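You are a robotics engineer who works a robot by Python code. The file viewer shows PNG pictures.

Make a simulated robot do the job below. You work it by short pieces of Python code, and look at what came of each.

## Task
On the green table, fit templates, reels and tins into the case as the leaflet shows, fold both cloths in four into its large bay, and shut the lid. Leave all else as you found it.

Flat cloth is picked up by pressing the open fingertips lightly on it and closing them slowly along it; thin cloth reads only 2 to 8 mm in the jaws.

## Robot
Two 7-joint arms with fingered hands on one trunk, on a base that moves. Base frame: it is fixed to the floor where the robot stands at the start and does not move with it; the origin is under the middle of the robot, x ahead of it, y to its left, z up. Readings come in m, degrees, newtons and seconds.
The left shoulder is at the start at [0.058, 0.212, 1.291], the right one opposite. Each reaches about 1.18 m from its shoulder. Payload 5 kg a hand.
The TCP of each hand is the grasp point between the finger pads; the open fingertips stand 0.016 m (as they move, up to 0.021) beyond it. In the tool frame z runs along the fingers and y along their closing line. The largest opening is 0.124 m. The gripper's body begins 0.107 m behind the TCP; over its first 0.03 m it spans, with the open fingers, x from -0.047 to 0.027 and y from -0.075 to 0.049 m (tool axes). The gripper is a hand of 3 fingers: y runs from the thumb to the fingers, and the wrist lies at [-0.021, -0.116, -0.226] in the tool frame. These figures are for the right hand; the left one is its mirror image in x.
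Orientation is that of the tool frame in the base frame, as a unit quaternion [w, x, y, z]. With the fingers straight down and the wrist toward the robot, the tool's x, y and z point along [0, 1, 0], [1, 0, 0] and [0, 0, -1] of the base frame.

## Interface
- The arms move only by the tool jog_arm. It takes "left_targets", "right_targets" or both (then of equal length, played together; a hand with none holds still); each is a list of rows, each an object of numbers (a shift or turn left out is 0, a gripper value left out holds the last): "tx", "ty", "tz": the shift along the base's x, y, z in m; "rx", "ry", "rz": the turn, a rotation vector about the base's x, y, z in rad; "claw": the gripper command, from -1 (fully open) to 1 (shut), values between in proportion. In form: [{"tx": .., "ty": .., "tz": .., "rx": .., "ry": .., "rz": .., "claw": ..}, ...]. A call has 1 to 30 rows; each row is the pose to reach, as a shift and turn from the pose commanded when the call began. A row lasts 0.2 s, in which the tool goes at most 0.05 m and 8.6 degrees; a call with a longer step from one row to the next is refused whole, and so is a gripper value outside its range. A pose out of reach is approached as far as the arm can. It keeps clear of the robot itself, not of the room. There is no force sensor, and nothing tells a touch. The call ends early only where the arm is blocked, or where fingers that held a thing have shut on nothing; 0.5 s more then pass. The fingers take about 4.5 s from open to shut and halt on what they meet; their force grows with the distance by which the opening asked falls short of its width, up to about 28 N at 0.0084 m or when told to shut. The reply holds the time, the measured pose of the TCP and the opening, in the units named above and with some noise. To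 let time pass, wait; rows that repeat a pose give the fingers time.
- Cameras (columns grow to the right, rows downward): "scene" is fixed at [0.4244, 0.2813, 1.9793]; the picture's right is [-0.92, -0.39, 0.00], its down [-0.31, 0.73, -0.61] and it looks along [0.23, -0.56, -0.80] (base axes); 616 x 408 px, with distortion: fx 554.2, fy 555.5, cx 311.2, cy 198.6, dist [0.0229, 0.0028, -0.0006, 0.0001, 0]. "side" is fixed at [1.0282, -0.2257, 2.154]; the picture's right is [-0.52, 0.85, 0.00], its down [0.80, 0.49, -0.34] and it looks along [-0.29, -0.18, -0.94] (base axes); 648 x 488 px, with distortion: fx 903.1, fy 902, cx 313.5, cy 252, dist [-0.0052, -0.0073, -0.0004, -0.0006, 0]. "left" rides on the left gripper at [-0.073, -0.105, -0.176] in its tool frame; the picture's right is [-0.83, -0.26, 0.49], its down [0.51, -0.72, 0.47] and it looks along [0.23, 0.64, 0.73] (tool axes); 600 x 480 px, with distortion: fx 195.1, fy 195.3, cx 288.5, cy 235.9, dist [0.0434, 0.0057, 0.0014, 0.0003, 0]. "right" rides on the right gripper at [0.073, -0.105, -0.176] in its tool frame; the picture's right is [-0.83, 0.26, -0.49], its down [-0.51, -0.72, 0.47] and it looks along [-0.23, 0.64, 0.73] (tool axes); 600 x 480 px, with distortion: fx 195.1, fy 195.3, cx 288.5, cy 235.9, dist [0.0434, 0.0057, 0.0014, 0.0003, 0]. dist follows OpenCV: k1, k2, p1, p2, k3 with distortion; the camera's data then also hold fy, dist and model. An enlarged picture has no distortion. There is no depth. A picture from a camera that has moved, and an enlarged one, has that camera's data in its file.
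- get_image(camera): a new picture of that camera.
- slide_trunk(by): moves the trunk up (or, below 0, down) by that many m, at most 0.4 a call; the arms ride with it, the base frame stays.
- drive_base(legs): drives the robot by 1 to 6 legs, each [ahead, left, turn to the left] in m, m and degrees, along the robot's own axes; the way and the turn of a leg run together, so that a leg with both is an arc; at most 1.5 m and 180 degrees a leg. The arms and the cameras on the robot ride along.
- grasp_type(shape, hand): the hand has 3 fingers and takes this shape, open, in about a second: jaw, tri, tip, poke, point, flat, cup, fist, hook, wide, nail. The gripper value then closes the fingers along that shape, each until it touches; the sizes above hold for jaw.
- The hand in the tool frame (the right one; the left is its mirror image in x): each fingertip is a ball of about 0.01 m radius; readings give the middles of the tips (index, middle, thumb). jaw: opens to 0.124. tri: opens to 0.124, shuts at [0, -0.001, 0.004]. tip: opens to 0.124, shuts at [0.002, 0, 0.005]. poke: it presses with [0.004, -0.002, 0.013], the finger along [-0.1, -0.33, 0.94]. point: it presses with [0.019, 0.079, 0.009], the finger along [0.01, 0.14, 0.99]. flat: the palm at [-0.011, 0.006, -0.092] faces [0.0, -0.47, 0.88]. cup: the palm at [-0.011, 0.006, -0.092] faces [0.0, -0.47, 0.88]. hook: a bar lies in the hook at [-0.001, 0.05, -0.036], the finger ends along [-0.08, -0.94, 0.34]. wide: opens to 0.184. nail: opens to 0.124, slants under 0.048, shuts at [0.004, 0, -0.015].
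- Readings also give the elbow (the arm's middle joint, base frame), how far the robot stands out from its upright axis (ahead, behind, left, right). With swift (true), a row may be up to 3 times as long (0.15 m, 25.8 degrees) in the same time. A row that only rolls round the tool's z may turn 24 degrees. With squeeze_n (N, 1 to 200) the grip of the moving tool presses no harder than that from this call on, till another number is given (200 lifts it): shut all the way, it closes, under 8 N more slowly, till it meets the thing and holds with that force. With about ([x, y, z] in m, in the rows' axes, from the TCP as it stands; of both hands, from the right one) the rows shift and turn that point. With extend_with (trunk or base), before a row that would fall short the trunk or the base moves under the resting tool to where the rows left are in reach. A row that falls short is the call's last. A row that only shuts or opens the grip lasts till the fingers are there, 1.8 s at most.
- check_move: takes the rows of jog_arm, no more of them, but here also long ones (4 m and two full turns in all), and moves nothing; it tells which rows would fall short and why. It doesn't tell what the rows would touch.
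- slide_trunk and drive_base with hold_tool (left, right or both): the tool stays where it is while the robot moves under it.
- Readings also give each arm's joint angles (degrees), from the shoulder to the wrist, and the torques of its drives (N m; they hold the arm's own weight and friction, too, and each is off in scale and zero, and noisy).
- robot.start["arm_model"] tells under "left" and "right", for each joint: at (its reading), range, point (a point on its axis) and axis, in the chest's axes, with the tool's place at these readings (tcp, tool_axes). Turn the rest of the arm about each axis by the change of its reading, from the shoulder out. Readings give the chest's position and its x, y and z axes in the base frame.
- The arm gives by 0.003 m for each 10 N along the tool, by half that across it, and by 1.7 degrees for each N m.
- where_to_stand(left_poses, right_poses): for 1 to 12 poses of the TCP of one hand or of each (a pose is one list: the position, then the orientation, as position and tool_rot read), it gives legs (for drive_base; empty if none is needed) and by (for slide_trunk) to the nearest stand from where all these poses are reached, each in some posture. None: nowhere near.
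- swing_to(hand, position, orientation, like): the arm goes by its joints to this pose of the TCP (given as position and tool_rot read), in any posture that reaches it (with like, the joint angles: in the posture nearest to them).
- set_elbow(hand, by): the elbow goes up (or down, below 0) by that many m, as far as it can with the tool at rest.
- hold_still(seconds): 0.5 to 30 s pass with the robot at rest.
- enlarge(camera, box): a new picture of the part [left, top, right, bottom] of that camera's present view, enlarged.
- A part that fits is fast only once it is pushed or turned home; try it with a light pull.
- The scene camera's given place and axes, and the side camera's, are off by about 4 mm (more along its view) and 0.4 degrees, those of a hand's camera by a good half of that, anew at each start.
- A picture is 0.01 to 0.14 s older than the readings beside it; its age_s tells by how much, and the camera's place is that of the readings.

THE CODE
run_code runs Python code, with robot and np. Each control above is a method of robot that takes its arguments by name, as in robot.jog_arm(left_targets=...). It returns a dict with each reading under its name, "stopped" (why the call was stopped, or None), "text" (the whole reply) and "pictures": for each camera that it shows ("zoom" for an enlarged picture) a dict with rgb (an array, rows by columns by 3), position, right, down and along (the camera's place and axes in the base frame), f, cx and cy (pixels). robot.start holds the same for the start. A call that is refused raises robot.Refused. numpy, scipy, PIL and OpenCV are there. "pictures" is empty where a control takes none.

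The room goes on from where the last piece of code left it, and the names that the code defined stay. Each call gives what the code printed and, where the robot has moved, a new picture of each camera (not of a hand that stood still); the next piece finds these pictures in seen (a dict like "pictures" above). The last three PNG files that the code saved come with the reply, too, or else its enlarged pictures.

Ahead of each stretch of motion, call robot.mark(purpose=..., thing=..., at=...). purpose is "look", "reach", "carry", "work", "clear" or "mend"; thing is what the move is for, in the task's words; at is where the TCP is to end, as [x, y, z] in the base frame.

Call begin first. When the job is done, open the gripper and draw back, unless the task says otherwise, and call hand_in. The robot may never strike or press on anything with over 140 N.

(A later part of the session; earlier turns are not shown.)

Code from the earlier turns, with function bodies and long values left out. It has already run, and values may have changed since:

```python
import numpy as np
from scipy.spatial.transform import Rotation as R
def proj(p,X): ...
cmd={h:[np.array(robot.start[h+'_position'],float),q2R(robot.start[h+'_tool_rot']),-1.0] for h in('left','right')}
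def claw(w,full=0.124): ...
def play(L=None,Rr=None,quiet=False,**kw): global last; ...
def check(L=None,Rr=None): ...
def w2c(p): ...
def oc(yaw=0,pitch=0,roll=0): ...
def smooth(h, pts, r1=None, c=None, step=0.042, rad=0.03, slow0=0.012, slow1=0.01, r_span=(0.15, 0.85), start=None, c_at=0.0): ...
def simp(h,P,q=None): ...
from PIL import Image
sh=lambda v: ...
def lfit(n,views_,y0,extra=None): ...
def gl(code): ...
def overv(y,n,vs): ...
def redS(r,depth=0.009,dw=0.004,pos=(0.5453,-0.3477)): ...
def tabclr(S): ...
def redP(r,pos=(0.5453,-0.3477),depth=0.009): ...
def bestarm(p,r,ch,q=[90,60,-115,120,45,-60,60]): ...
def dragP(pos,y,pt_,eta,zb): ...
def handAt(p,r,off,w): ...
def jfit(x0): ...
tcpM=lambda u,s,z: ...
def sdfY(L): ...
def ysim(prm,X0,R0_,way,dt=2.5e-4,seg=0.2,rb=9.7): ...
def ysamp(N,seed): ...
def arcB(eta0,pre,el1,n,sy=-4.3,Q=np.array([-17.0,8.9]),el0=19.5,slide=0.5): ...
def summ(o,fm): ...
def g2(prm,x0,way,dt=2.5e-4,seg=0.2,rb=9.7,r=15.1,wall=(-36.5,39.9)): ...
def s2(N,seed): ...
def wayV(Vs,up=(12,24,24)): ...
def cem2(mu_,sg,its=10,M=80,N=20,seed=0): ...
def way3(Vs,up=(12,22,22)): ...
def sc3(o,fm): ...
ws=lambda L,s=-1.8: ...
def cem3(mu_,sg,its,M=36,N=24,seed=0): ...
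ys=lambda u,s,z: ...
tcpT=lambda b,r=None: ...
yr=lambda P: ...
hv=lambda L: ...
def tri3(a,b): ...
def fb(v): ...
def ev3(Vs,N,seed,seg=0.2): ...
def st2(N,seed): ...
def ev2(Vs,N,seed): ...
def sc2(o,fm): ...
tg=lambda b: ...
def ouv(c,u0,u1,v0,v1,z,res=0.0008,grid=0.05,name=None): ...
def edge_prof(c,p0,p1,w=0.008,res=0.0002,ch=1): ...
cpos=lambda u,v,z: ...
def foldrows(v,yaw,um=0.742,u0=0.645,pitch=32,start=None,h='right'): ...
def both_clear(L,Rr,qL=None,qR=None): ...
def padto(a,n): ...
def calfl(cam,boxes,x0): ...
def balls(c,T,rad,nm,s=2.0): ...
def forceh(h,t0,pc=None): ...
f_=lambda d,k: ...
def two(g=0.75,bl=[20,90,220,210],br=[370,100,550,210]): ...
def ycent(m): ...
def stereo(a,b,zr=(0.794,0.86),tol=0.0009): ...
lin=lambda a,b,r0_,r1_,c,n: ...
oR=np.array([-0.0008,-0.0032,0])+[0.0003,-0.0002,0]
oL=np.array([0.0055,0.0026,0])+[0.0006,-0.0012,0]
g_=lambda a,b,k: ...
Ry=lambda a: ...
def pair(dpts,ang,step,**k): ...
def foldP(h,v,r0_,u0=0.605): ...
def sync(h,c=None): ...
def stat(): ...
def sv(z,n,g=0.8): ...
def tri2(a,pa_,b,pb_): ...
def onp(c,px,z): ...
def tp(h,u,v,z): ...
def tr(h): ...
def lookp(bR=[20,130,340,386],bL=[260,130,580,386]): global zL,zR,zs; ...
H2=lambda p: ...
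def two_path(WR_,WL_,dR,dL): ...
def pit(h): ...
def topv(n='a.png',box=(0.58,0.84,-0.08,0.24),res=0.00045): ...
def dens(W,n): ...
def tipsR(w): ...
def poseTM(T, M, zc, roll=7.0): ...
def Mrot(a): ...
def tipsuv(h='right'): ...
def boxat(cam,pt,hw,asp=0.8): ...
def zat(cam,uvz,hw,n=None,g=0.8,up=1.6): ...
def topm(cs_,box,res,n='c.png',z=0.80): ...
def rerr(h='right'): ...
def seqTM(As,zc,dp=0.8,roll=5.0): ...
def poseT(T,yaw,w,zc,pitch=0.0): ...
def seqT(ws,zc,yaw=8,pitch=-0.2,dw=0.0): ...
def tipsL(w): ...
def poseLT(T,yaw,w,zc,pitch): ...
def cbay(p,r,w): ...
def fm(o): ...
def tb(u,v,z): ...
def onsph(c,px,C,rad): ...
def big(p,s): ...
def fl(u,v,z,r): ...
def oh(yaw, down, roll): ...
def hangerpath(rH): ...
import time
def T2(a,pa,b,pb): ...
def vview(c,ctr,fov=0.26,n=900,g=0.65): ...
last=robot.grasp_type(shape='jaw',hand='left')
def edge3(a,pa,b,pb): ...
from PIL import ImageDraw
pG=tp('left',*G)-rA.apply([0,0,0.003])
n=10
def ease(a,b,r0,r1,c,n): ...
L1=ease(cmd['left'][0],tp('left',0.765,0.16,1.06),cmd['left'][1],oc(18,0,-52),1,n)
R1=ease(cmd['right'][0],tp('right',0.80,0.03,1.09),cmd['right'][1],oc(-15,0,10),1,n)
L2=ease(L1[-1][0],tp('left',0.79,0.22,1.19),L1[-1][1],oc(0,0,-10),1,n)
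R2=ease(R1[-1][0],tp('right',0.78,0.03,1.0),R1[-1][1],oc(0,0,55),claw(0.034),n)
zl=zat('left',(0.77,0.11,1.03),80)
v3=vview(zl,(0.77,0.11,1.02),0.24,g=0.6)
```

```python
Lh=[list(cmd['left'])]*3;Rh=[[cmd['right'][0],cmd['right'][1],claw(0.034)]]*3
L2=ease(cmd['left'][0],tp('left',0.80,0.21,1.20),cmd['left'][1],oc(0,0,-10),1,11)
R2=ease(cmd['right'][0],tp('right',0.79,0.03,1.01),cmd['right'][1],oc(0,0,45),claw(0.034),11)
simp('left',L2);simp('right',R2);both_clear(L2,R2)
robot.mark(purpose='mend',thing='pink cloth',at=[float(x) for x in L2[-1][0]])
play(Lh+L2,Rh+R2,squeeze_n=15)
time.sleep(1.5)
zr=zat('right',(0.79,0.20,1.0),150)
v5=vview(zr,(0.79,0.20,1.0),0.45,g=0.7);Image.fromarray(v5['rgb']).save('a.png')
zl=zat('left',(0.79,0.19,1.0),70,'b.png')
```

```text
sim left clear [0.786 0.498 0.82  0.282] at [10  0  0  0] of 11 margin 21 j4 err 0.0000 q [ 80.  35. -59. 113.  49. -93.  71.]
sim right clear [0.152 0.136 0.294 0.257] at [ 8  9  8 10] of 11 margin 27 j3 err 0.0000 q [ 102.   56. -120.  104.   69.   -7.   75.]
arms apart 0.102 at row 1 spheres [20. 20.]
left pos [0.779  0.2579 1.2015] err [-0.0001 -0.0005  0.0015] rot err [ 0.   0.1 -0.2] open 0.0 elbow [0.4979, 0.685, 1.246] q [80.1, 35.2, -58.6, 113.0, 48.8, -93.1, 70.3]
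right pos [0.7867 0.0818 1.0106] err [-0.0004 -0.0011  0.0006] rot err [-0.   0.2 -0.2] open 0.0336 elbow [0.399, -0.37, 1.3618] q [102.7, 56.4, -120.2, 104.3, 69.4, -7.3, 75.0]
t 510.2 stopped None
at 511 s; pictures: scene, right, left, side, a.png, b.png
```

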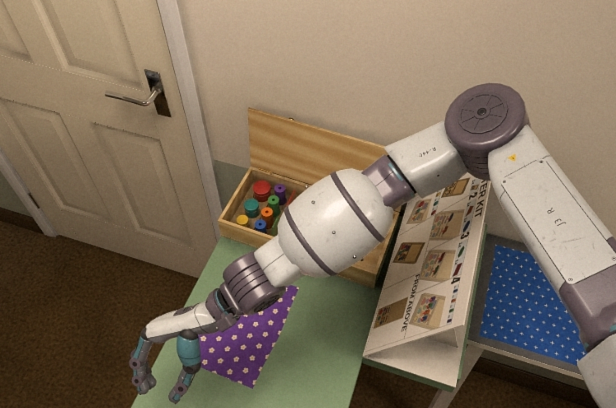

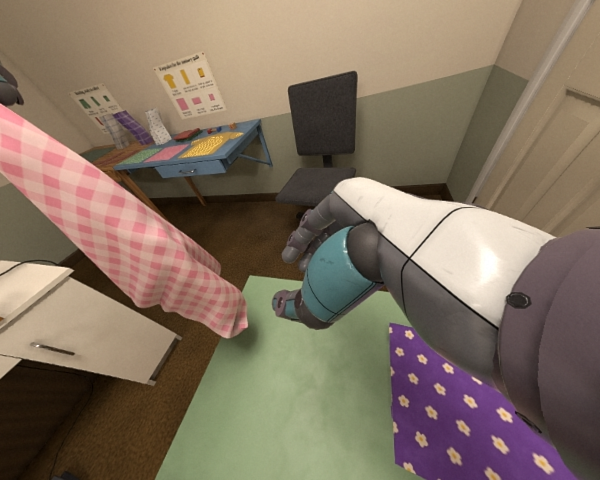

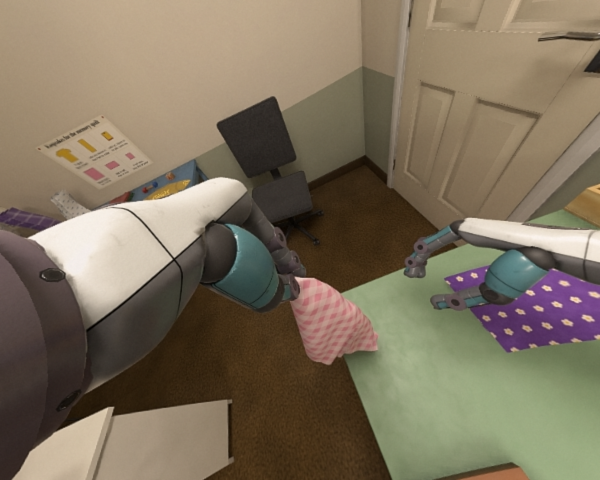

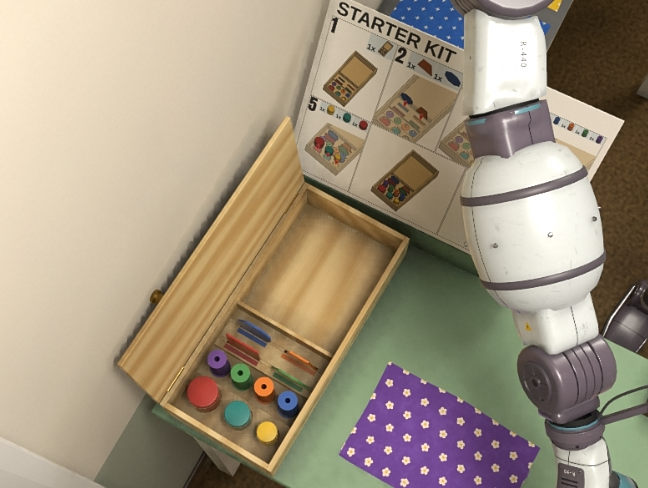

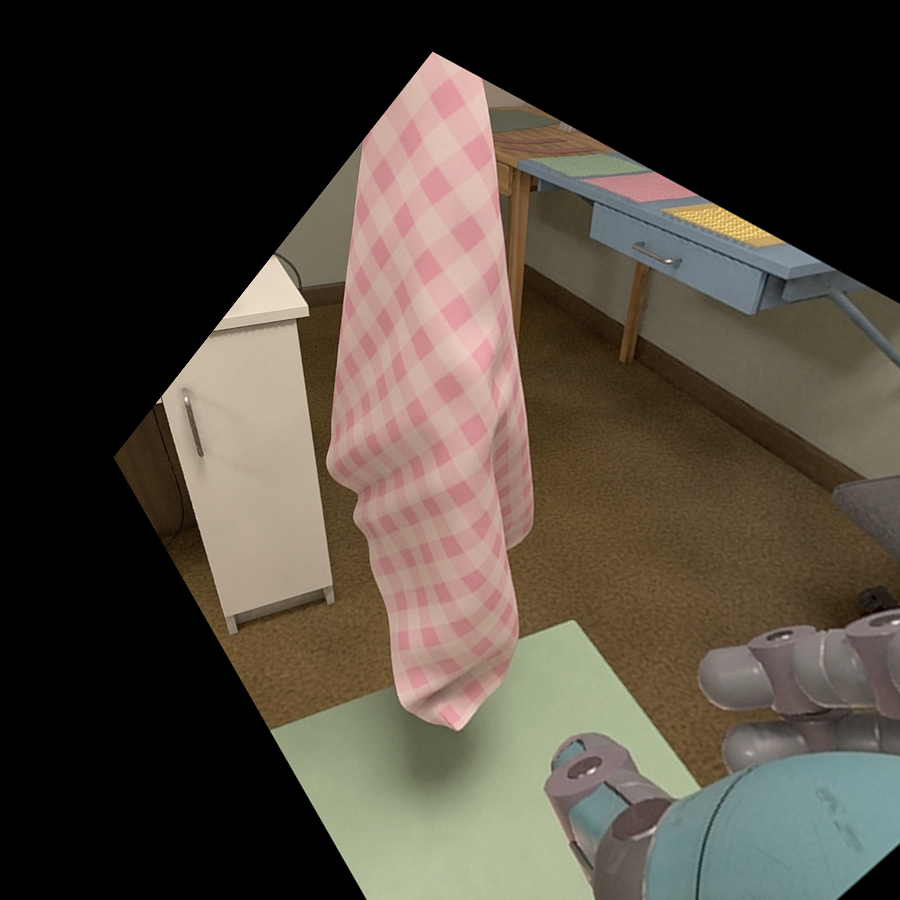

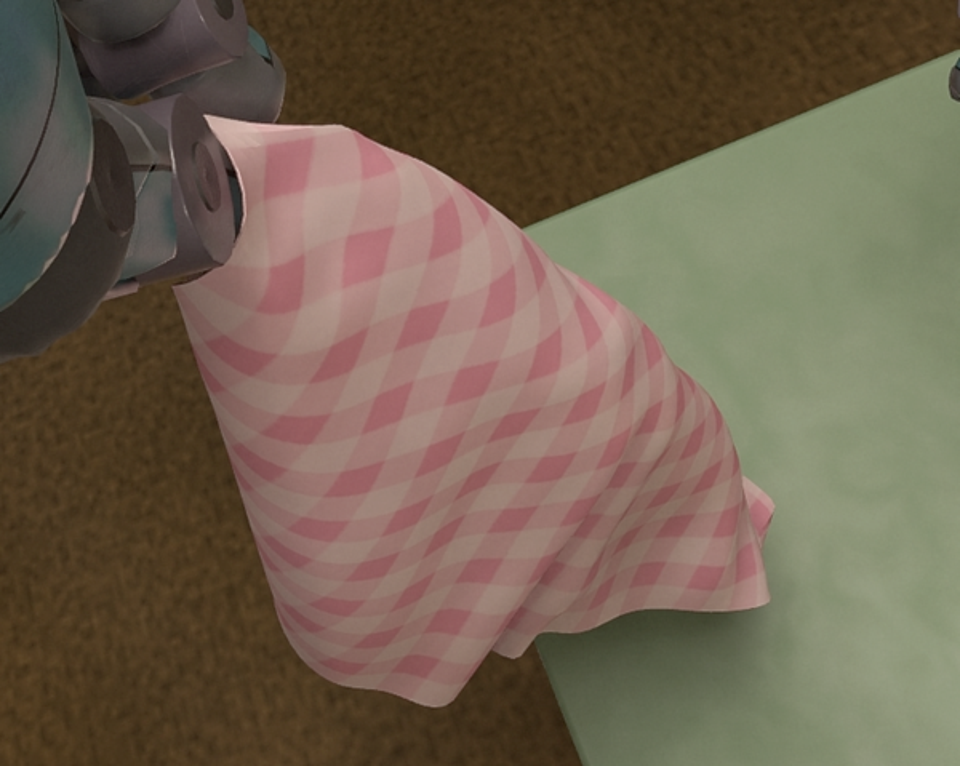

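```python
print([l for l in last['text'].split('\n') if 'allow' in l])
for yw,pos in ((80,(0.86,0.16,1.2)),(100,(0.86,0.16,1.2)),(100,(0.84,0.26,1.2)),(120,(0.84,0.26,1.2))):
    Lx=ease(cmd['left'][0],tp('left',*pos),cmd['left'][1],oc(yw,0,0),1,18);print(yw,pos,end=' ');simp('left',Lx)
for yw,ln in ((-75,55),(-60,55),(-45,55)):
    Rx=ease(cmd['right'][0],tp('right',0.72,0.10,1.02),cmd['right'][1],oc(yw,0,ln),1,14);print(yw,ln,end=' ');simp('right',Rx)
```

```text
["left joints allow a turn about the tool's z of: [230.0, -110.0]", "right joints allow a turn about the tool's z of: [180.0, -360.0]"]
80 (0.86, 0.16, 1.2) sim left clear [0.635 0.54  0.709 0.417] at [17 10 17  6] of 18 margin 0 j6 err 0.0000 q [ 112.    9. -102.   74.   83. -115.  143.]
100 (0.86, 0.16, 1.2) sim left clear [0.627 0.54  0.704 0.417] at [17  8 17  5] of 18 margin 0 j6 err 0.0000 q [ 116.    4. -110.   64.   99. -115.  157.]
100 (0.84, 0.26, 1.2) sim left clear [0.727 0.552 0.788 0.428] at [16  0  8  5] of 18 margin 0 j6 err 0.0000 q [ 117.   17. -109.   79.   96. -115.  159.]
120 (0.84, 0.26, 1.2) sim left clear [0.724 0.552 0.788 0.428] at [13  0  7  4] of 18 margin 0 j7 err 0.0000 q [ 122.   12. -121.   71.  115. -111.  172.]
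-75 55 sim right clear [ 0.14  -0.089  0.215  0.129] at [ 2 13  7 13] of 14 margin 7 j6 err 0.0001 q [  52.   35.  -73.  126.  -13. -108.  154.]
-60 55 sim right clear [ 0.14  -0.088  0.216  0.168] at [ 2 13  8 13] of 14 margin 15 j4 err 0.0001 q [ 52.  43. -72. 129. -10. -91. 150.]
-45 55 sim right clear [ 0.139 -0.077  0.218  0.192] at [ 3 13 10 13] of 14 margin 14 j4 err 0.0001 q [ 53.  51. -72. 130.  -5. -71. 144.]
at 511 s; pictures: none, as the robot has not moved
```

```python
Lx=ease(cmd['left'][0],tp('left',0.86,0.14,1.2),cmd['left'][1],oc(88,0,0),1,16)
Rx=ease(cmd['right'][0],tp('right',0.745,0.04,1.0),cmd['right'][1],oc(-22,0,38),claw(0.04),16)
a=simp('left',Lx);b=simp('right',Rx);both_clear(Lx,Rx)
p,r,_=Rx[-1];print('cam',w2c(p+oR+r.apply([0.073,-0.105,-0.176])).round(3))
r_=check(Lx,Rx)
```

```text
sim left clear [0.61  0.534 0.688 0.413] at [15  8 15  5] of 16 margin 0 j6 err 0.0001 q [ 114.    5. -105.   68.   90. -115.  149.]
sim right clear [0.138 0.048 0.24  0.254] at [ 8 15 15  5] of 16 margin 23 j4 err 0.0000 q [ 77.  60. -91. 121.  24. -46. 117.]
arms apart 0.196 at row 9 spheres [16. 20.]
cam [0.629 0.032 1.184]
every row is in reach
left fingertips at the last pose, as now bent (base frame): [[0.853, 0.195, 1.196], [0.828, 0.193, 1.196], [0.842, 0.181, 1.197]]
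right fingertips at the last pose, as now bent (base frame): [[0.77, 0.09, 1.002], [0.764, 0.072, 0.987], [0.715, 0.1, 0.999]]
at 511 s; pictures: scene, side
```

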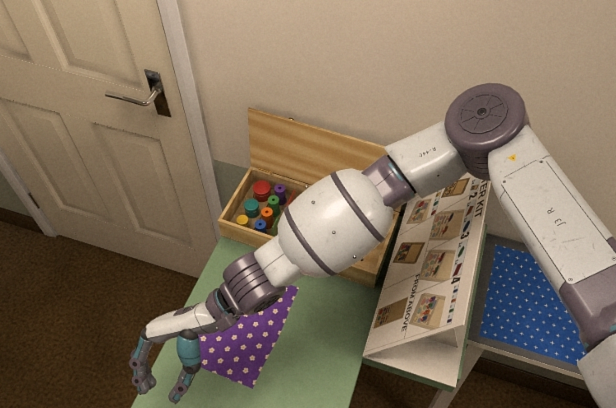

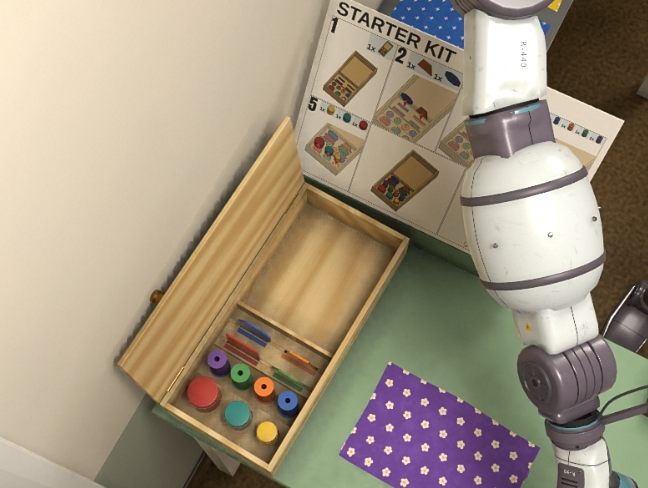

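```python
Lx=ease(cmd['left'][0],tp('left',0.86,0.14,1.2),cmd['left'][1],oc(88,12,0),1,16)
Rx=ease(cmd['right'][0],tp('right',0.745,0.035,1.01),cmd['right'][1],oc(-12,0,36),claw(0.04),16)
a=simp('left',Lx);b=simp('right',Rx);both_clear(Lx,Rx)
if a and b:
    robot.mark(purpose='mend',thing='pink cloth',at=[float(x) for x in Lx[-1][0]])
    play(Lx,Rx,squeeze_n=15)
    time.sleep(1.5)
    zr=zat('right',(0.86,0.14,1.0),150)
    v5=vview(zr,(0.86,0.14,1.0),0.42,g=0.65);Image.fromarray(v5['rgb']).save('a.png')
    zl=zat('left',(0.86,0.14,1.0),70,'b.png')
```

```text
sim left clear [0.659 0.552 0.741 0.416] at [15  0 15  5] of 16 margin 0 j6 err 0.0000 q [ 106.   12.  -90.   73.   83. -115.  150.]
sim right clear [0.135 0.08  0.26  0.257] at [15 15 15  0] of 16 margin 26 j4 err 0.0000 q [ 86.  62. -98. 118.  35. -36. 104.]
arms apart 0.214 at row 5 spheres [20. 20.]
left pos [0.8426 0.1924 1.2004] err [-0.0008  0.0001  0.0004] rot err [-0.1  0.  -0.2] open 0.0 elbow [0.5768, 0.4941, 1.4449] q [109.8, 11.4, -95.9, 72.8, 88.3, -111.0, 150.0]
right pos [0.7416 0.0847 1.0106] err [-0.0002 -0.0004  0.0006] rot err [-0.1 -0.1  0.2] open 0.0395 elbow [0.357, -0.393, 1.302] q [86.4, 61.7, -98.4, 118.2, 34.9, -36.2, 103.7]
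t 515.2 stopped None
at 517 s; pictures: scene, right, left, side, a.png, b.png
```

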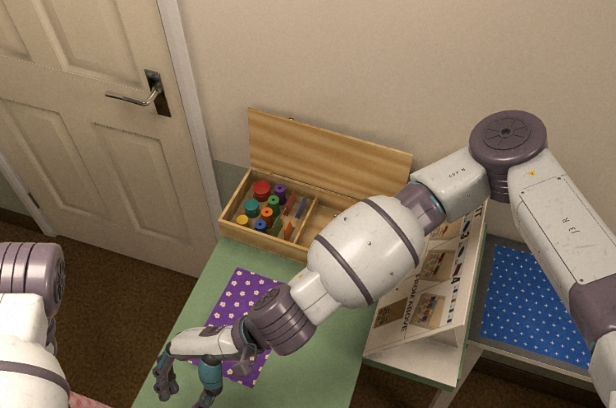

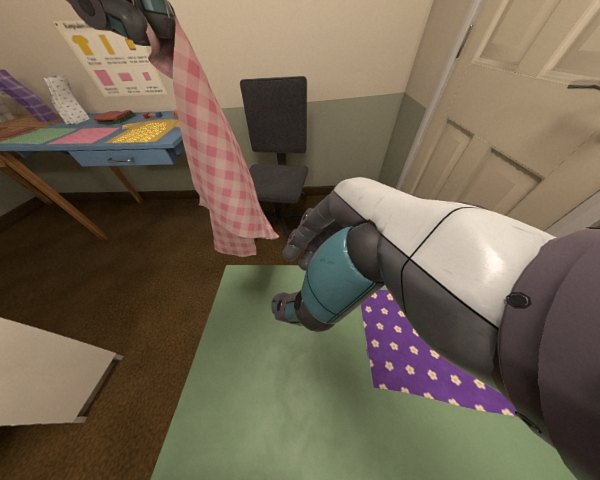

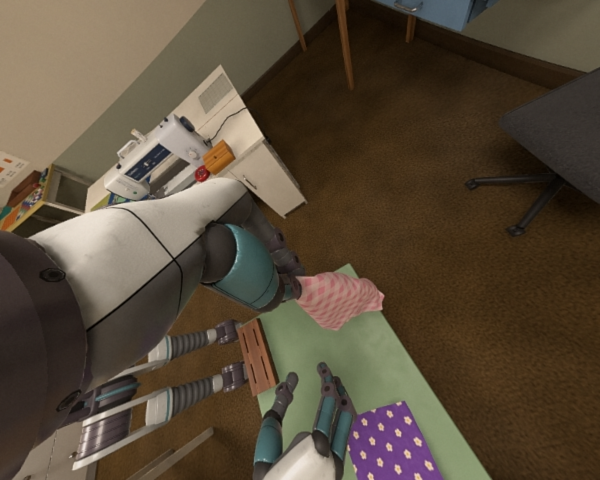

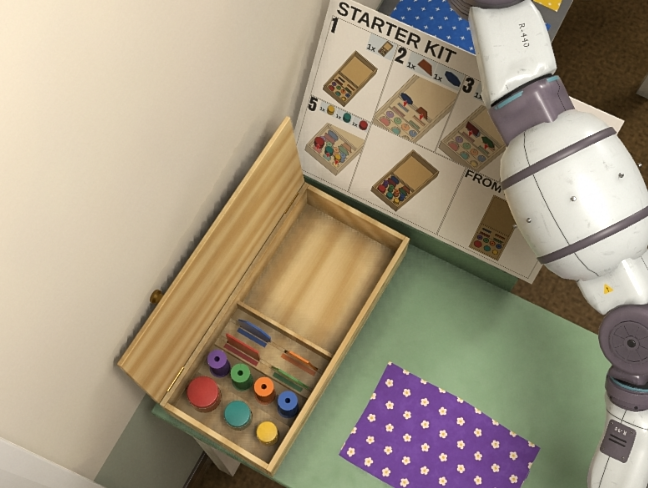

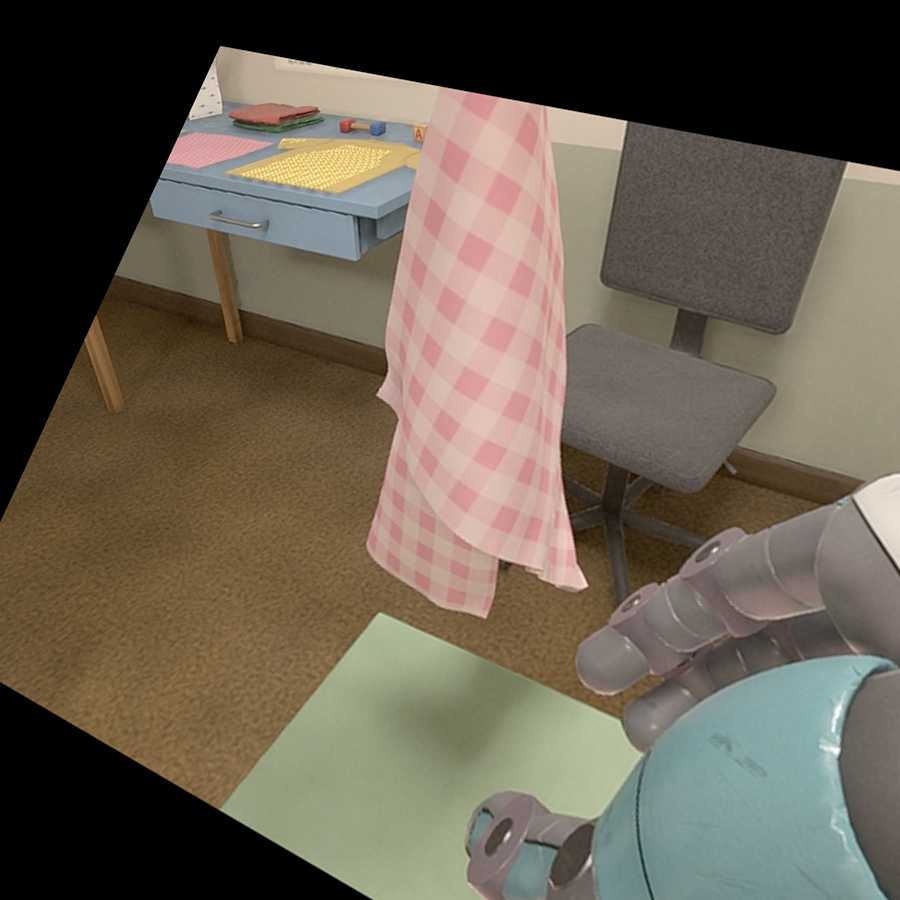

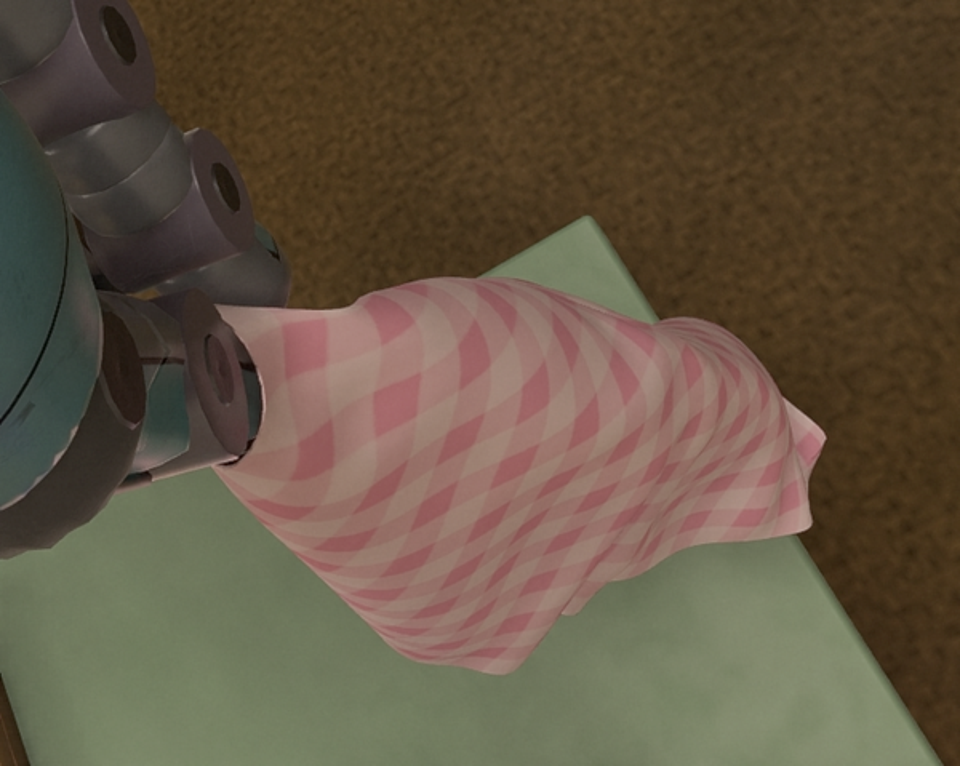

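```python
zr=zat('right',(0.84,0.18,0.98),45)
v6=vview(zr,(0.84,0.18,0.98),0.14,g=0.65);Image.fromarray(v6['rgb']).save('a.png')
Ca=cpos(0.86,0.14,1.196)
for rad in (0.225,0.237): print(onsph(v5,(378,394),Ca,rad))
B0=np.array([0.83,0.185,0.985])
for be,la in ((45,-60),(30,-60),(45,-45),(30,-45),(60,-60)):
    r=oc(be,0,la);pre=tp('right',*B0)-r.apply([0,0,0.085])
    Rx=smooth('right',[tp('right',0.72,0.17,1.02),pre],r1=r,r_span=(0,0.95),rad=0.07);Rx+=lin(pre,tp('right',*B0),r,r,1,3)
    print(be,la,end=' ');simp('right',Rx);both_clear([cmd['left']],Rx)
```

```text
([array([0.662, 0.036, 1.171]), array([0.9026, 0.2095, 0.9863])], 0.03052)
([array([0.6516, 0.0285, 1.179 ]), array([0.9131, 0.2171, 0.9783])], 0.03606)
45 -60 sim right clear [0.142 0.083 0.258 0.221] at [ 0  0  0 20] of 21 margin 20 j4 err 0.0001 q [  99.   18. -121.  106.   11.  -80.   47.]
arms apart 0.120 at row 17 spheres [11.  9.]
30 -60 sim right clear [0.141 0.083 0.258 0.223] at [ 0  0  0 20] of 21 margin 18 j6 err 0.0001 q [  99.   11. -121.   99.   22.  -90.   53.]
arms apart 0.079 at row 17 spheres [10.  9.]
45 -45 sim right clear [0.141 0.083 0.258 0.264] at [ 0  0  0 19] of 20 margin 21 j4 err 0.0001 q [ 104.   21. -121.  106.   22.  -66.   51.]
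arms apart 0.099 at row 16 spheres [10. 11.]
30 -45 sim right clear [0.141 0.083 0.258 0.264] at [ 0  0  0 18] of 19 margin 22 j4 err 0.0001 q [ 103.   15. -120.  101.   30.  -78.   59.]
arms apart 0.066 at row 15 spheres [10. 11.]
60 -60 sim right clear [0.141 0.083 0.258 0.221] at [ 0  0  1 21] of 22 margin 18 j4 err 0.0000 q [  99.   25. -121.  109.    1.  -65.   42.]
arms apart 0.154 at row 8 spheres [19. 19.]
at 517 s; pictures: a.png
```

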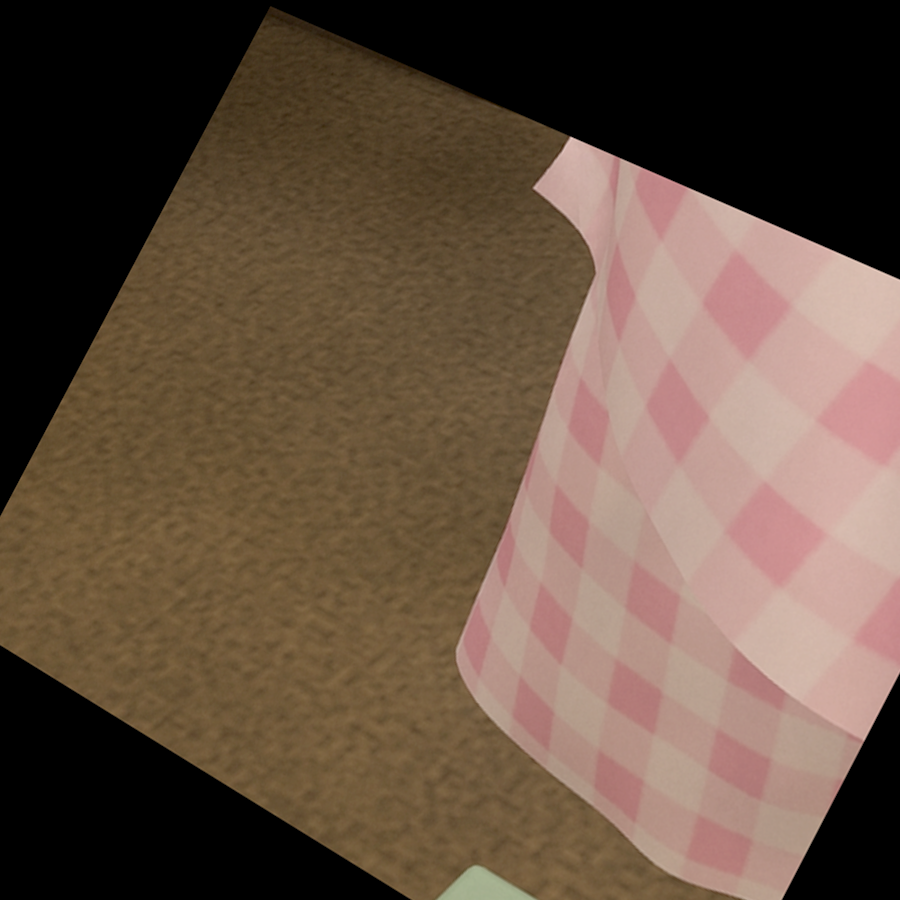

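```python
import io,contextlib
def qs(h,P,q=None):
    f=io.StringIO()
    with contextlib.redirect_stdout(f): ok=simp(h,P,q)
    return ok,f.getvalue().strip()
for al in (105,120,135):
  for pt,ro in ((12,0),(25,0),(12,20),(12,-20),(25,20),(25,-20),(0,-20),(0,20)):
    Lx=ease(cmd['left'][0],tp('left',0.80,0.11,1.19),cmd['left'][1],oc(al,pt,ro),1,10);ok,s=qs('left',Lx)
    if ok: print(al,pt,ro,s[s.index('margin'):])
```

```text
105 12 0 margin 1 j6 err 0.0000 q [ 123.    6. -116.   77.  114.  -99.  171.]
105 25 0 margin 0 j7 err 0.0000 q [ 125.   13. -117.   85.  116.  -85.  172.]
105 12 20 margin 0 j6 err 0.0000 q [ 111.    6. -103.   63.  114. -115.  156.]
105 25 20 margin 3 j6 err 0.0000 q [ 104.   14.  -87.   72.  105. -111.  159.]
120 12 20 margin 0 j6 err 0.0000 q [ 112.    8. -103.   63.  121. -112.  170.]
120 25 20 margin 0 j7 err 0.0001 q [ 110.   16.  -97.   74.  116. -102.  172.]
at 517 s; pictures: none, as the robot has not moved
```

```python
B0=np.array([0.81,0.19,0.975])
r=oc(32,0,-58);pre=tp('right',*B0)-r.apply([0,0,0.09])
Rx=smooth('right',[tp('right',0.70,0.15,1.02),pre],r1=r,c=claw(0.034),r_span=(0,0.95),rad=0.07)
n=len(Rx)
Lx=[list(cmd['left'])]*(n-10)+ease(cmd['left'][0],tp('left',0.815,0.115,1.19),cmd['left'][1],oc(104,22,14),1,10)
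R2=Rx+lin(pre,tp('right',*B0),r,r,1,3)
simp('left',Lx);simp('right',R2);both_clear(Lx,R2)
for p,r_,c in Rx[::3]+[Rx[-1]]: print([w2c(p+oR+r_.apply(t)).round(3) for t in tipsR(0.034)])
# later unwinding
L3=ease(Lx[-1][0],tp('left',0.85,0.22,1.13),Lx[-1][1],oc(0,0,0),1,16);L3+=ease(L3[-1][0],tp('left',0.85,0.27,1.08),L3[-1][1],oc(-90,0,0),1,14)
R3=ease(R2[-1][0],tp('right',0.72,0.22,0.98),R2[-1][1],oc(60,0,-30),1,16);R3+=ease(R3[-1][0],tp('right',0.635,0.27,1.08),R3[-1][1],oc(90,0,0),1,14)
simp('left',Lx+L3);simp('right',R2+R3);both_clear(Lx+[Lx[-1]]*3+L3,R2+R3)
r_=check(Lx+[Lx[-1]]*3,R2)
```

```text
sim left clear [0.659 0.585 0.741 0.483] at [ 0 17  0 17] of 18 margin 3 j6 err 0.0001 q [ 105.   13.  -89.   72.  102. -112.  161.]
sim right clear [0.14  0.082 0.258 0.218] at [ 0  0  1 20] of 21 margin 19 j6 err 0.0001 q [  98.   12. -121.  102.   20.  -90.   54.]
arms apart 0.095 at row 17 spheres [ 9. 10.]
[array([0.768, 0.053, 1.012]), array([0.765, 0.033, 0.999]), array([0.714, 0.056, 1.008])]
[array([0.749, 0.103, 1.016]), array([0.749, 0.08 , 1.009]), array([0.695, 0.099, 1.009])]
[array([0.741, 0.138, 1.017]), array([0.744, 0.114, 1.018]), array([0.688, 0.125, 1.01 ])]
[array([0.741, 0.17 , 1.016]), array([0.746, 0.148, 1.025]), array([0.691, 0.15 , 1.012])]
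[array([0.75 , 0.202, 1.015]), array([0.757, 0.185, 1.03 ]), array([0.703, 0.175, 1.015])]
[array([0.776, 0.245, 1.012]), array([0.783, 0.234, 1.033]), array([0.732, 0.213, 1.02 ])]
[array([0.792, 0.269, 1.013]), array([0.8  , 0.259, 1.034]), array([0.748, 0.238, 1.021])]
sim left clear [0.659 0.539 0.732 0.432] at [ 0 33 25 47] of 48 margin 3 j6 err 0.0001 q [ 96.  40. -91.  83. 116. -60. -51.]
sim right clear [0.14  0.082 0.258 0.218] at [ 0  0  1 20] of 51 margin 19 j6 err 0.0001 q [ 113.   31. -113.  112.  110.  -35.  -25.]
arms apart 0.068 at row 41 spheres [20. 14.]
every row is in reach
left fingertips at the last pose, as now bent (base frame): [[0.809, 0.166, 1.183], [0.785, 0.161, 1.19], [0.803, 0.153, 1.191]]
right fingertips at the last pose, as now bent (base frame): [[0.821, 0.261, 0.967], [0.829, 0.251, 0.987], [0.773, 0.223, 0.974]]
at 517 s; pictures: scene, side
```

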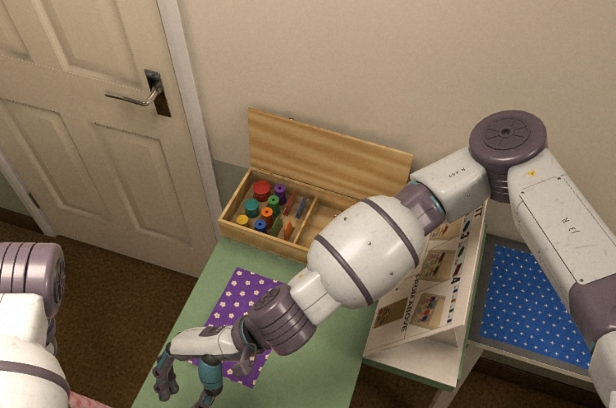

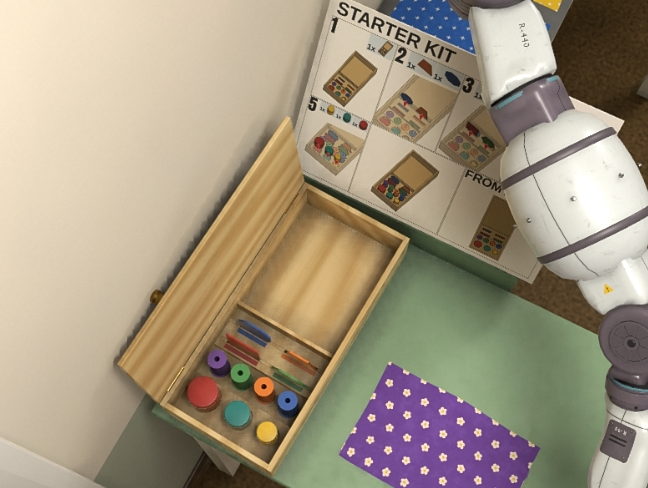

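```python
Rx=smooth('right',[tp('right',0.68,0.16,1.02),pre],r1=r,c=claw(0.034),r_span=(0,0.95),rad=0.07)
n=len(Rx)
Lx=[list(cmd['left'])]*(n-9)+ease(cmd['left'][0],tp('left',0.815,0.115,1.19),cmd['left'][1],oc(104,22,14),1,9)
a=simp('right',Rx);both_clear(Lx,Rx)
if a:
    robot.mark(purpose='mend',thing='pink cloth',at=[float(x) for x in pre])
    play(Lx,Rx,squeeze_n=15)
    time.sleep(1.8)
    zr=zat('right',(0.82,0.16,1.0),130)
    v7=vview(zr,(0.82,0.16,1.0),0.30,g=0.6);Image.fromarray(v7['rgb']).save('a.png')
    zl=zat('left',(0.82,0.13,1.0),70,'b.png')
    print(w2c(np.array(zr['position'])),w2c(np.array(zl['position'])))
```

```text
sim right clear [0.139 0.081 0.258 0.274] at [ 0  0  1 15] of 18 margin 17 j4 err 0.0001 q [ 104.    5. -121.  105.   29.  -95.   58.]
arms apart 0.095 at row 17 spheres [ 9. 10.]
left pos [0.8006 0.1647 1.1914] err [0.0005 0.0002 0.0014] rot err [-0.2 -0.2 -0.1] open 0.0 elbow [0.569, 0.5029, 1.4768] q [114.2, 12.3, -104.2, 71.7, 113.5, -102.1, 157.7]
right pos [0.7526 0.3055 1.0233] err [ 0.0001 -0.0004  0.0006] rot err [ 0.1 -0.  -0.1] open 0.0336 elbow [0.5869, 0.0029, 1.3841] q [103.9, 4.7, -120.3, 105.0, 29.1, -95.6, 57.6]
t 520.8 stopped None
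[0.5807 0.36   1.0525] [0.9341 0.1065 1.3717]
at 523 s; pictures: scene, right, left, side, a.png, b.png
```

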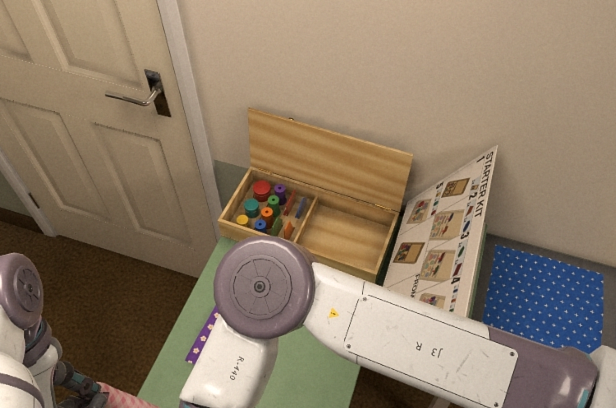

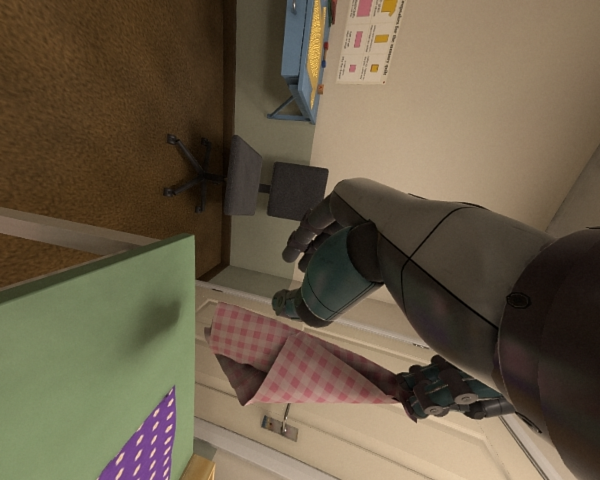

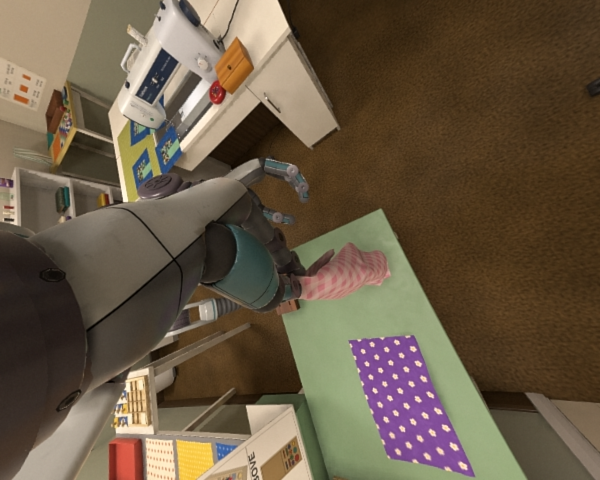

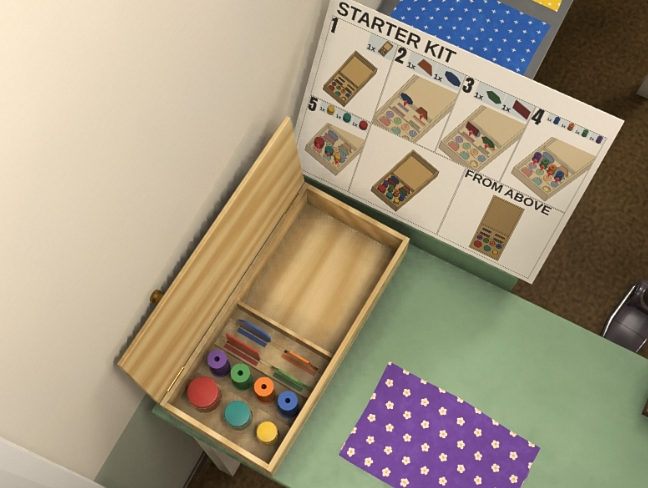

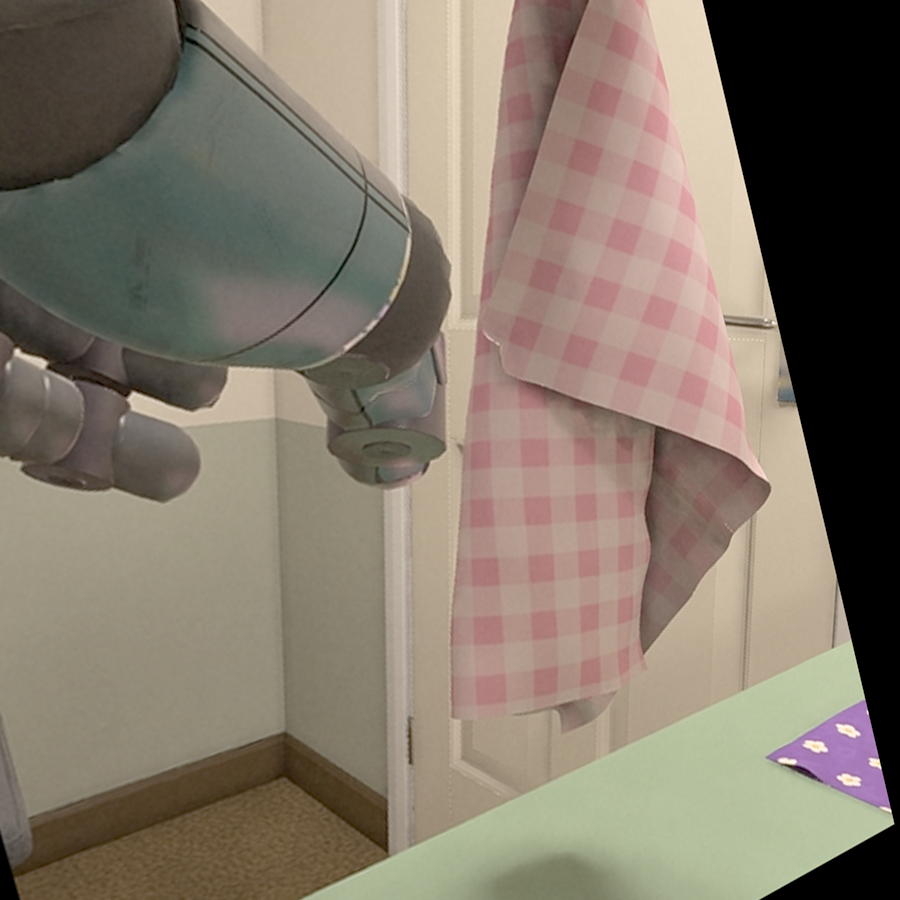

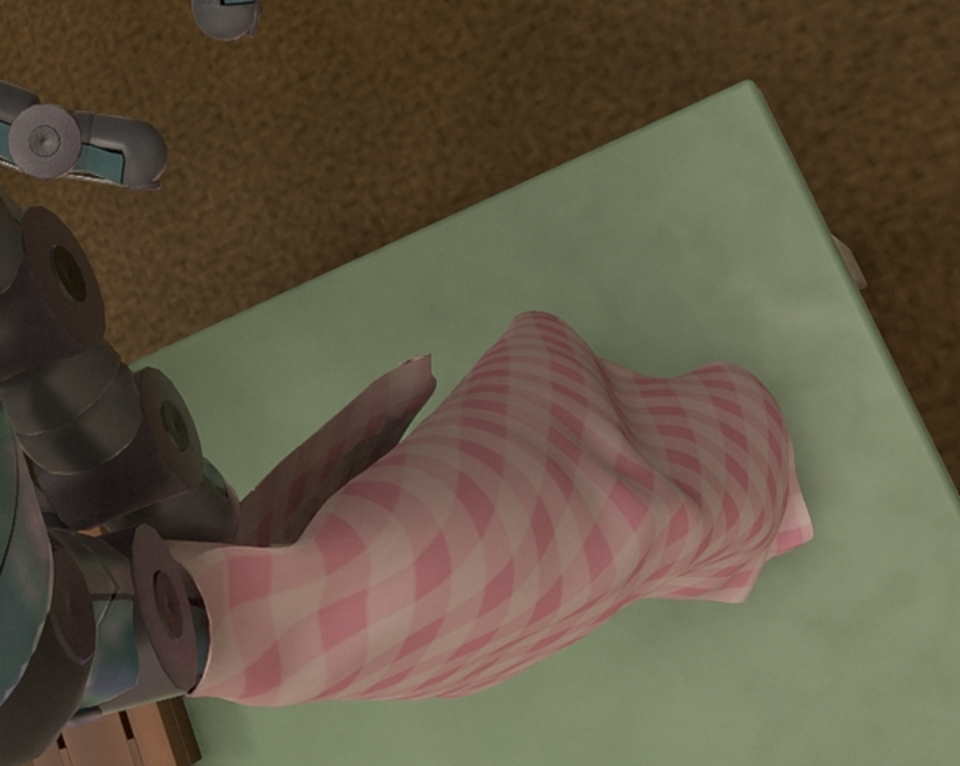

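```python
zl=zat('left',(0.82,0.20,1.0),50)
im=Image.fromarray((255*(zl['rgb']/255.)**0.6).astype(np.uint8)).resize((960,768),Image.BICUBIC);d=ImageDraw.Draw(im)
for t in tipsuv('right'):
    X=cpos(*t);p=np.array(proj(zl,X)).ravel()[:2]*1.6;rr=0.01*zl['f']*1.6/np.linalg.norm(X-np.array(zl['position']));d.ellipse([p[0]-rr,p[1]-rr,p[0]+rr,p[1]+rr],outline=(255,0,0))
im.save('b.png')
zr=zat('right',(0.82,0.15,1.02),40)
v8=vview(zr,(0.82,0.15,1.02),0.11,g=0.6);Image.fromarray(v8['rgb']).save('a.png')
```

```text
at 523 s; pictures: b.png, a.png
```

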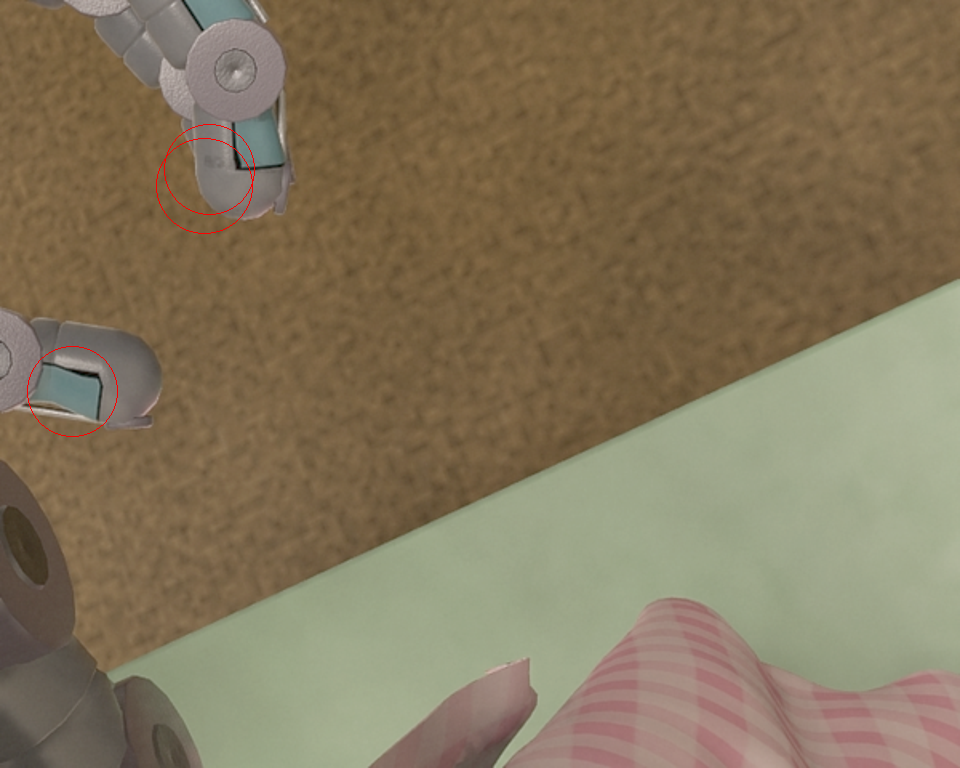

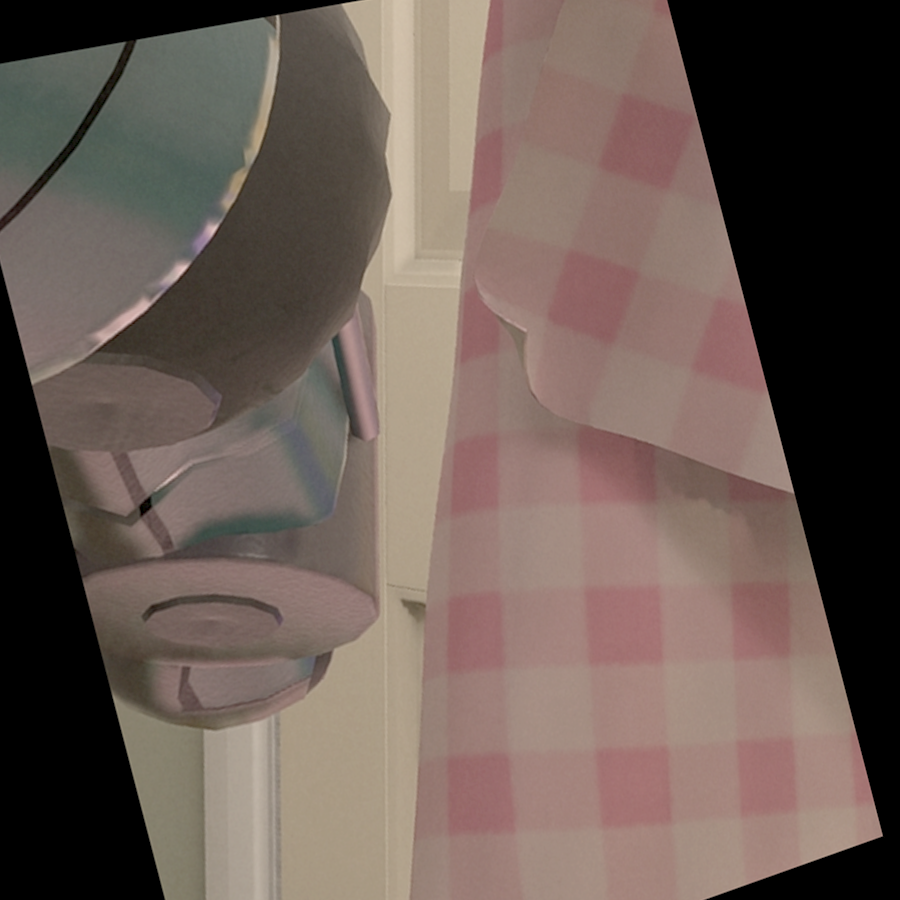

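```python
k=1/1.6;sh_=np.array([-38,12])
L_=lambda p:(np.array(p,float)+sh_)*k
print('tip',tri2(v8,(526,330),zl,L_((528,658))))
print('hem');edge3(v8,[(500,316),(478,280),(495,210),(525,120),(555,20)],zl,L_([(528,658),(490,672),(450,697),(410,732),(372,766),(300,850)]))
print('side');edge3(v8,[(525,365),(545,408),(620,435),(700,462)],zl,L_([(528,658),(530,685),(537,698),(520,735),(495,766),(440,830)]))
print('roll silhouette seen from left cam')
for px in ((660,603),(620,645),(560,712),(505,765),(700,603),(760,660)):
    print(px,[onp(zl,L_(px),z).round(3) for z in (1.02,0.96,0.91)])
print('roll left silhouette from right cam', [onp(v8,(445,480),z).round(3) for z in (1.0,1.005,1.01)])
print(tipsuv('right'))
```

```text
tip (array([0.8168, 0.142 , 1.0343]), np.float64(0.0025))
hem
(500, 316) [306. 419.] (array([0.8185, 0.1428, 1.0362]), np.float64(0.0004))
(478, 280) [306. 419.] (array([0.8208, 0.1431, 1.0407]), np.float64(0.0025))
(495, 210) [302. 420.] (array([0.8215, 0.1413, 1.0491]), np.float64(0.0))
(525, 120) [277. 431.] (array([0.8175, 0.14  , 1.0601]), np.float64(0.0))
(555, 20) [256. 444.] (array([0.8149, 0.1375, 1.0722]), np.float64(0.0))
side
(525, 365) [307. 425.] (array([0.8157, 0.1415, 1.0302]), np.float64(0.0))
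(545, 408) [307. 431.] (array([0.8133, 0.1403, 1.025 ]), np.float64(0.0))
(620, 435) [305. 460.] (array([0.808 , 0.1327, 1.0216]), np.float64(0.0))
(700, 462) [288. 483.] (array([0.799 , 0.128 , 1.0187]), np.float64(0.0001))
roll silhouette seen from left cam
(660, 603) [array([0.841, 0.145, 1.02 ]), array([0.825, 0.151, 0.96 ]), array([0.812, 0.157, 0.91 ])]
(620, 645) [array([0.831, 0.14 , 1.02 ]), array([0.813, 0.146, 0.96 ]), array([0.798, 0.151, 0.91 ])]
(560, 712) [array([0.815, 0.132, 1.02 ]), array([0.794, 0.137, 0.96 ]), array([0.778, 0.141, 0.91 ])]
(505, 765) [array([0.8  , 0.127, 1.02 ]), array([0.778, 0.13 , 0.96 ]), array([0.759, 0.133, 0.91 ])]
(700, 603) [array([0.848, 0.142, 1.02 ]), array([0.833, 0.148, 0.96 ]), array([0.821, 0.153, 0.91 ])]
(760, 660) [array([0.854, 0.128, 1.02 ]), array([0.84 , 0.132, 0.96 ]), array([0.829, 0.135, 0.91 ])]
roll left silhouette from right cam [array([0.928, 0.056, 1.   ]), array([0.895, 0.085, 1.005]), array([0.862, 0.114, 1.01 ])]
[[0.7928 0.2686 1.0141]
 [0.7987 0.2567 1.0347]
 [0.747  0.2359 1.0219]]
at 523 s; pictures: none, as the robot has not moved
```

```python
G=np.array([0.810,0.128,1.040])
for be,pt,la in ((10,0,-60),(0,0,-60),(-10,0,-60),(0,0,-75),(-10,0,-75),(-20,0,-75),(0,0,-45),(10,0,-75)):
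    r=oc(be,pt,la);pG=tp('right',*G);pre2=pG-r.apply([0,0,0.06])
    Rx=smooth('right',[pre2,pG],r1=r,r_span=(0,0.6),step=0.02)
    ok,s=qs('right',Rx);print(be,la,s[s.index('margin'):],end=' ');o=both_clear([cmd['left']],Rx)
```

```text
10 -60 margin 8 j6 err 0.0001 q [ 104.   11. -119.   98.   37. -103.   59.] arms apart 0.073 at row 7 spheres [19. 11.]
0 -60 margin 4 j6 err 0.0000 q [ 102.    9. -117.   92.   41. -109.   61.] arms apart 0.053 at row 8 spheres [19. 11.]
-10 -60 margin 1 j6 err 0.0001 q [ 102.    5. -117.   84.   49. -112.   64.] arms apart 0.034 at row 8 spheres [19. 10.]
0 -75 margin 0 j6 err 0.0268 q [ 101.    2. -121.   86.   39. -115.   55.] arms apart 0.062 at row 9 spheres [19. 10.]
-10 -75 margin 0 j6 err 0.0517 q [ 102.   -2. -121.   76.   49. -115.   57.] arms apart 0.046 at row 10 spheres [19. 10.]
-20 -75 margin 0 j6 err 0.0717 q [  99.   -7. -121.   61.   56. -115.   55.] arms apart 0.034 at row 11 spheres [19. 10.]
0 -45 margin 10 j6 err 0.0000 q [ 101.   16. -111.   97.   43. -102.   66.] arms apart 0.049 at row 6 spheres [19. 11.]
10 -75 margin 1 j6 err 0.0001 q [ 100.    7. -121.   94.   28. -113.   50.] arms apart 0.081 at row 8 spheres [19. 10.]
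at 523 s; pictures: none, as the robot has not moved
```

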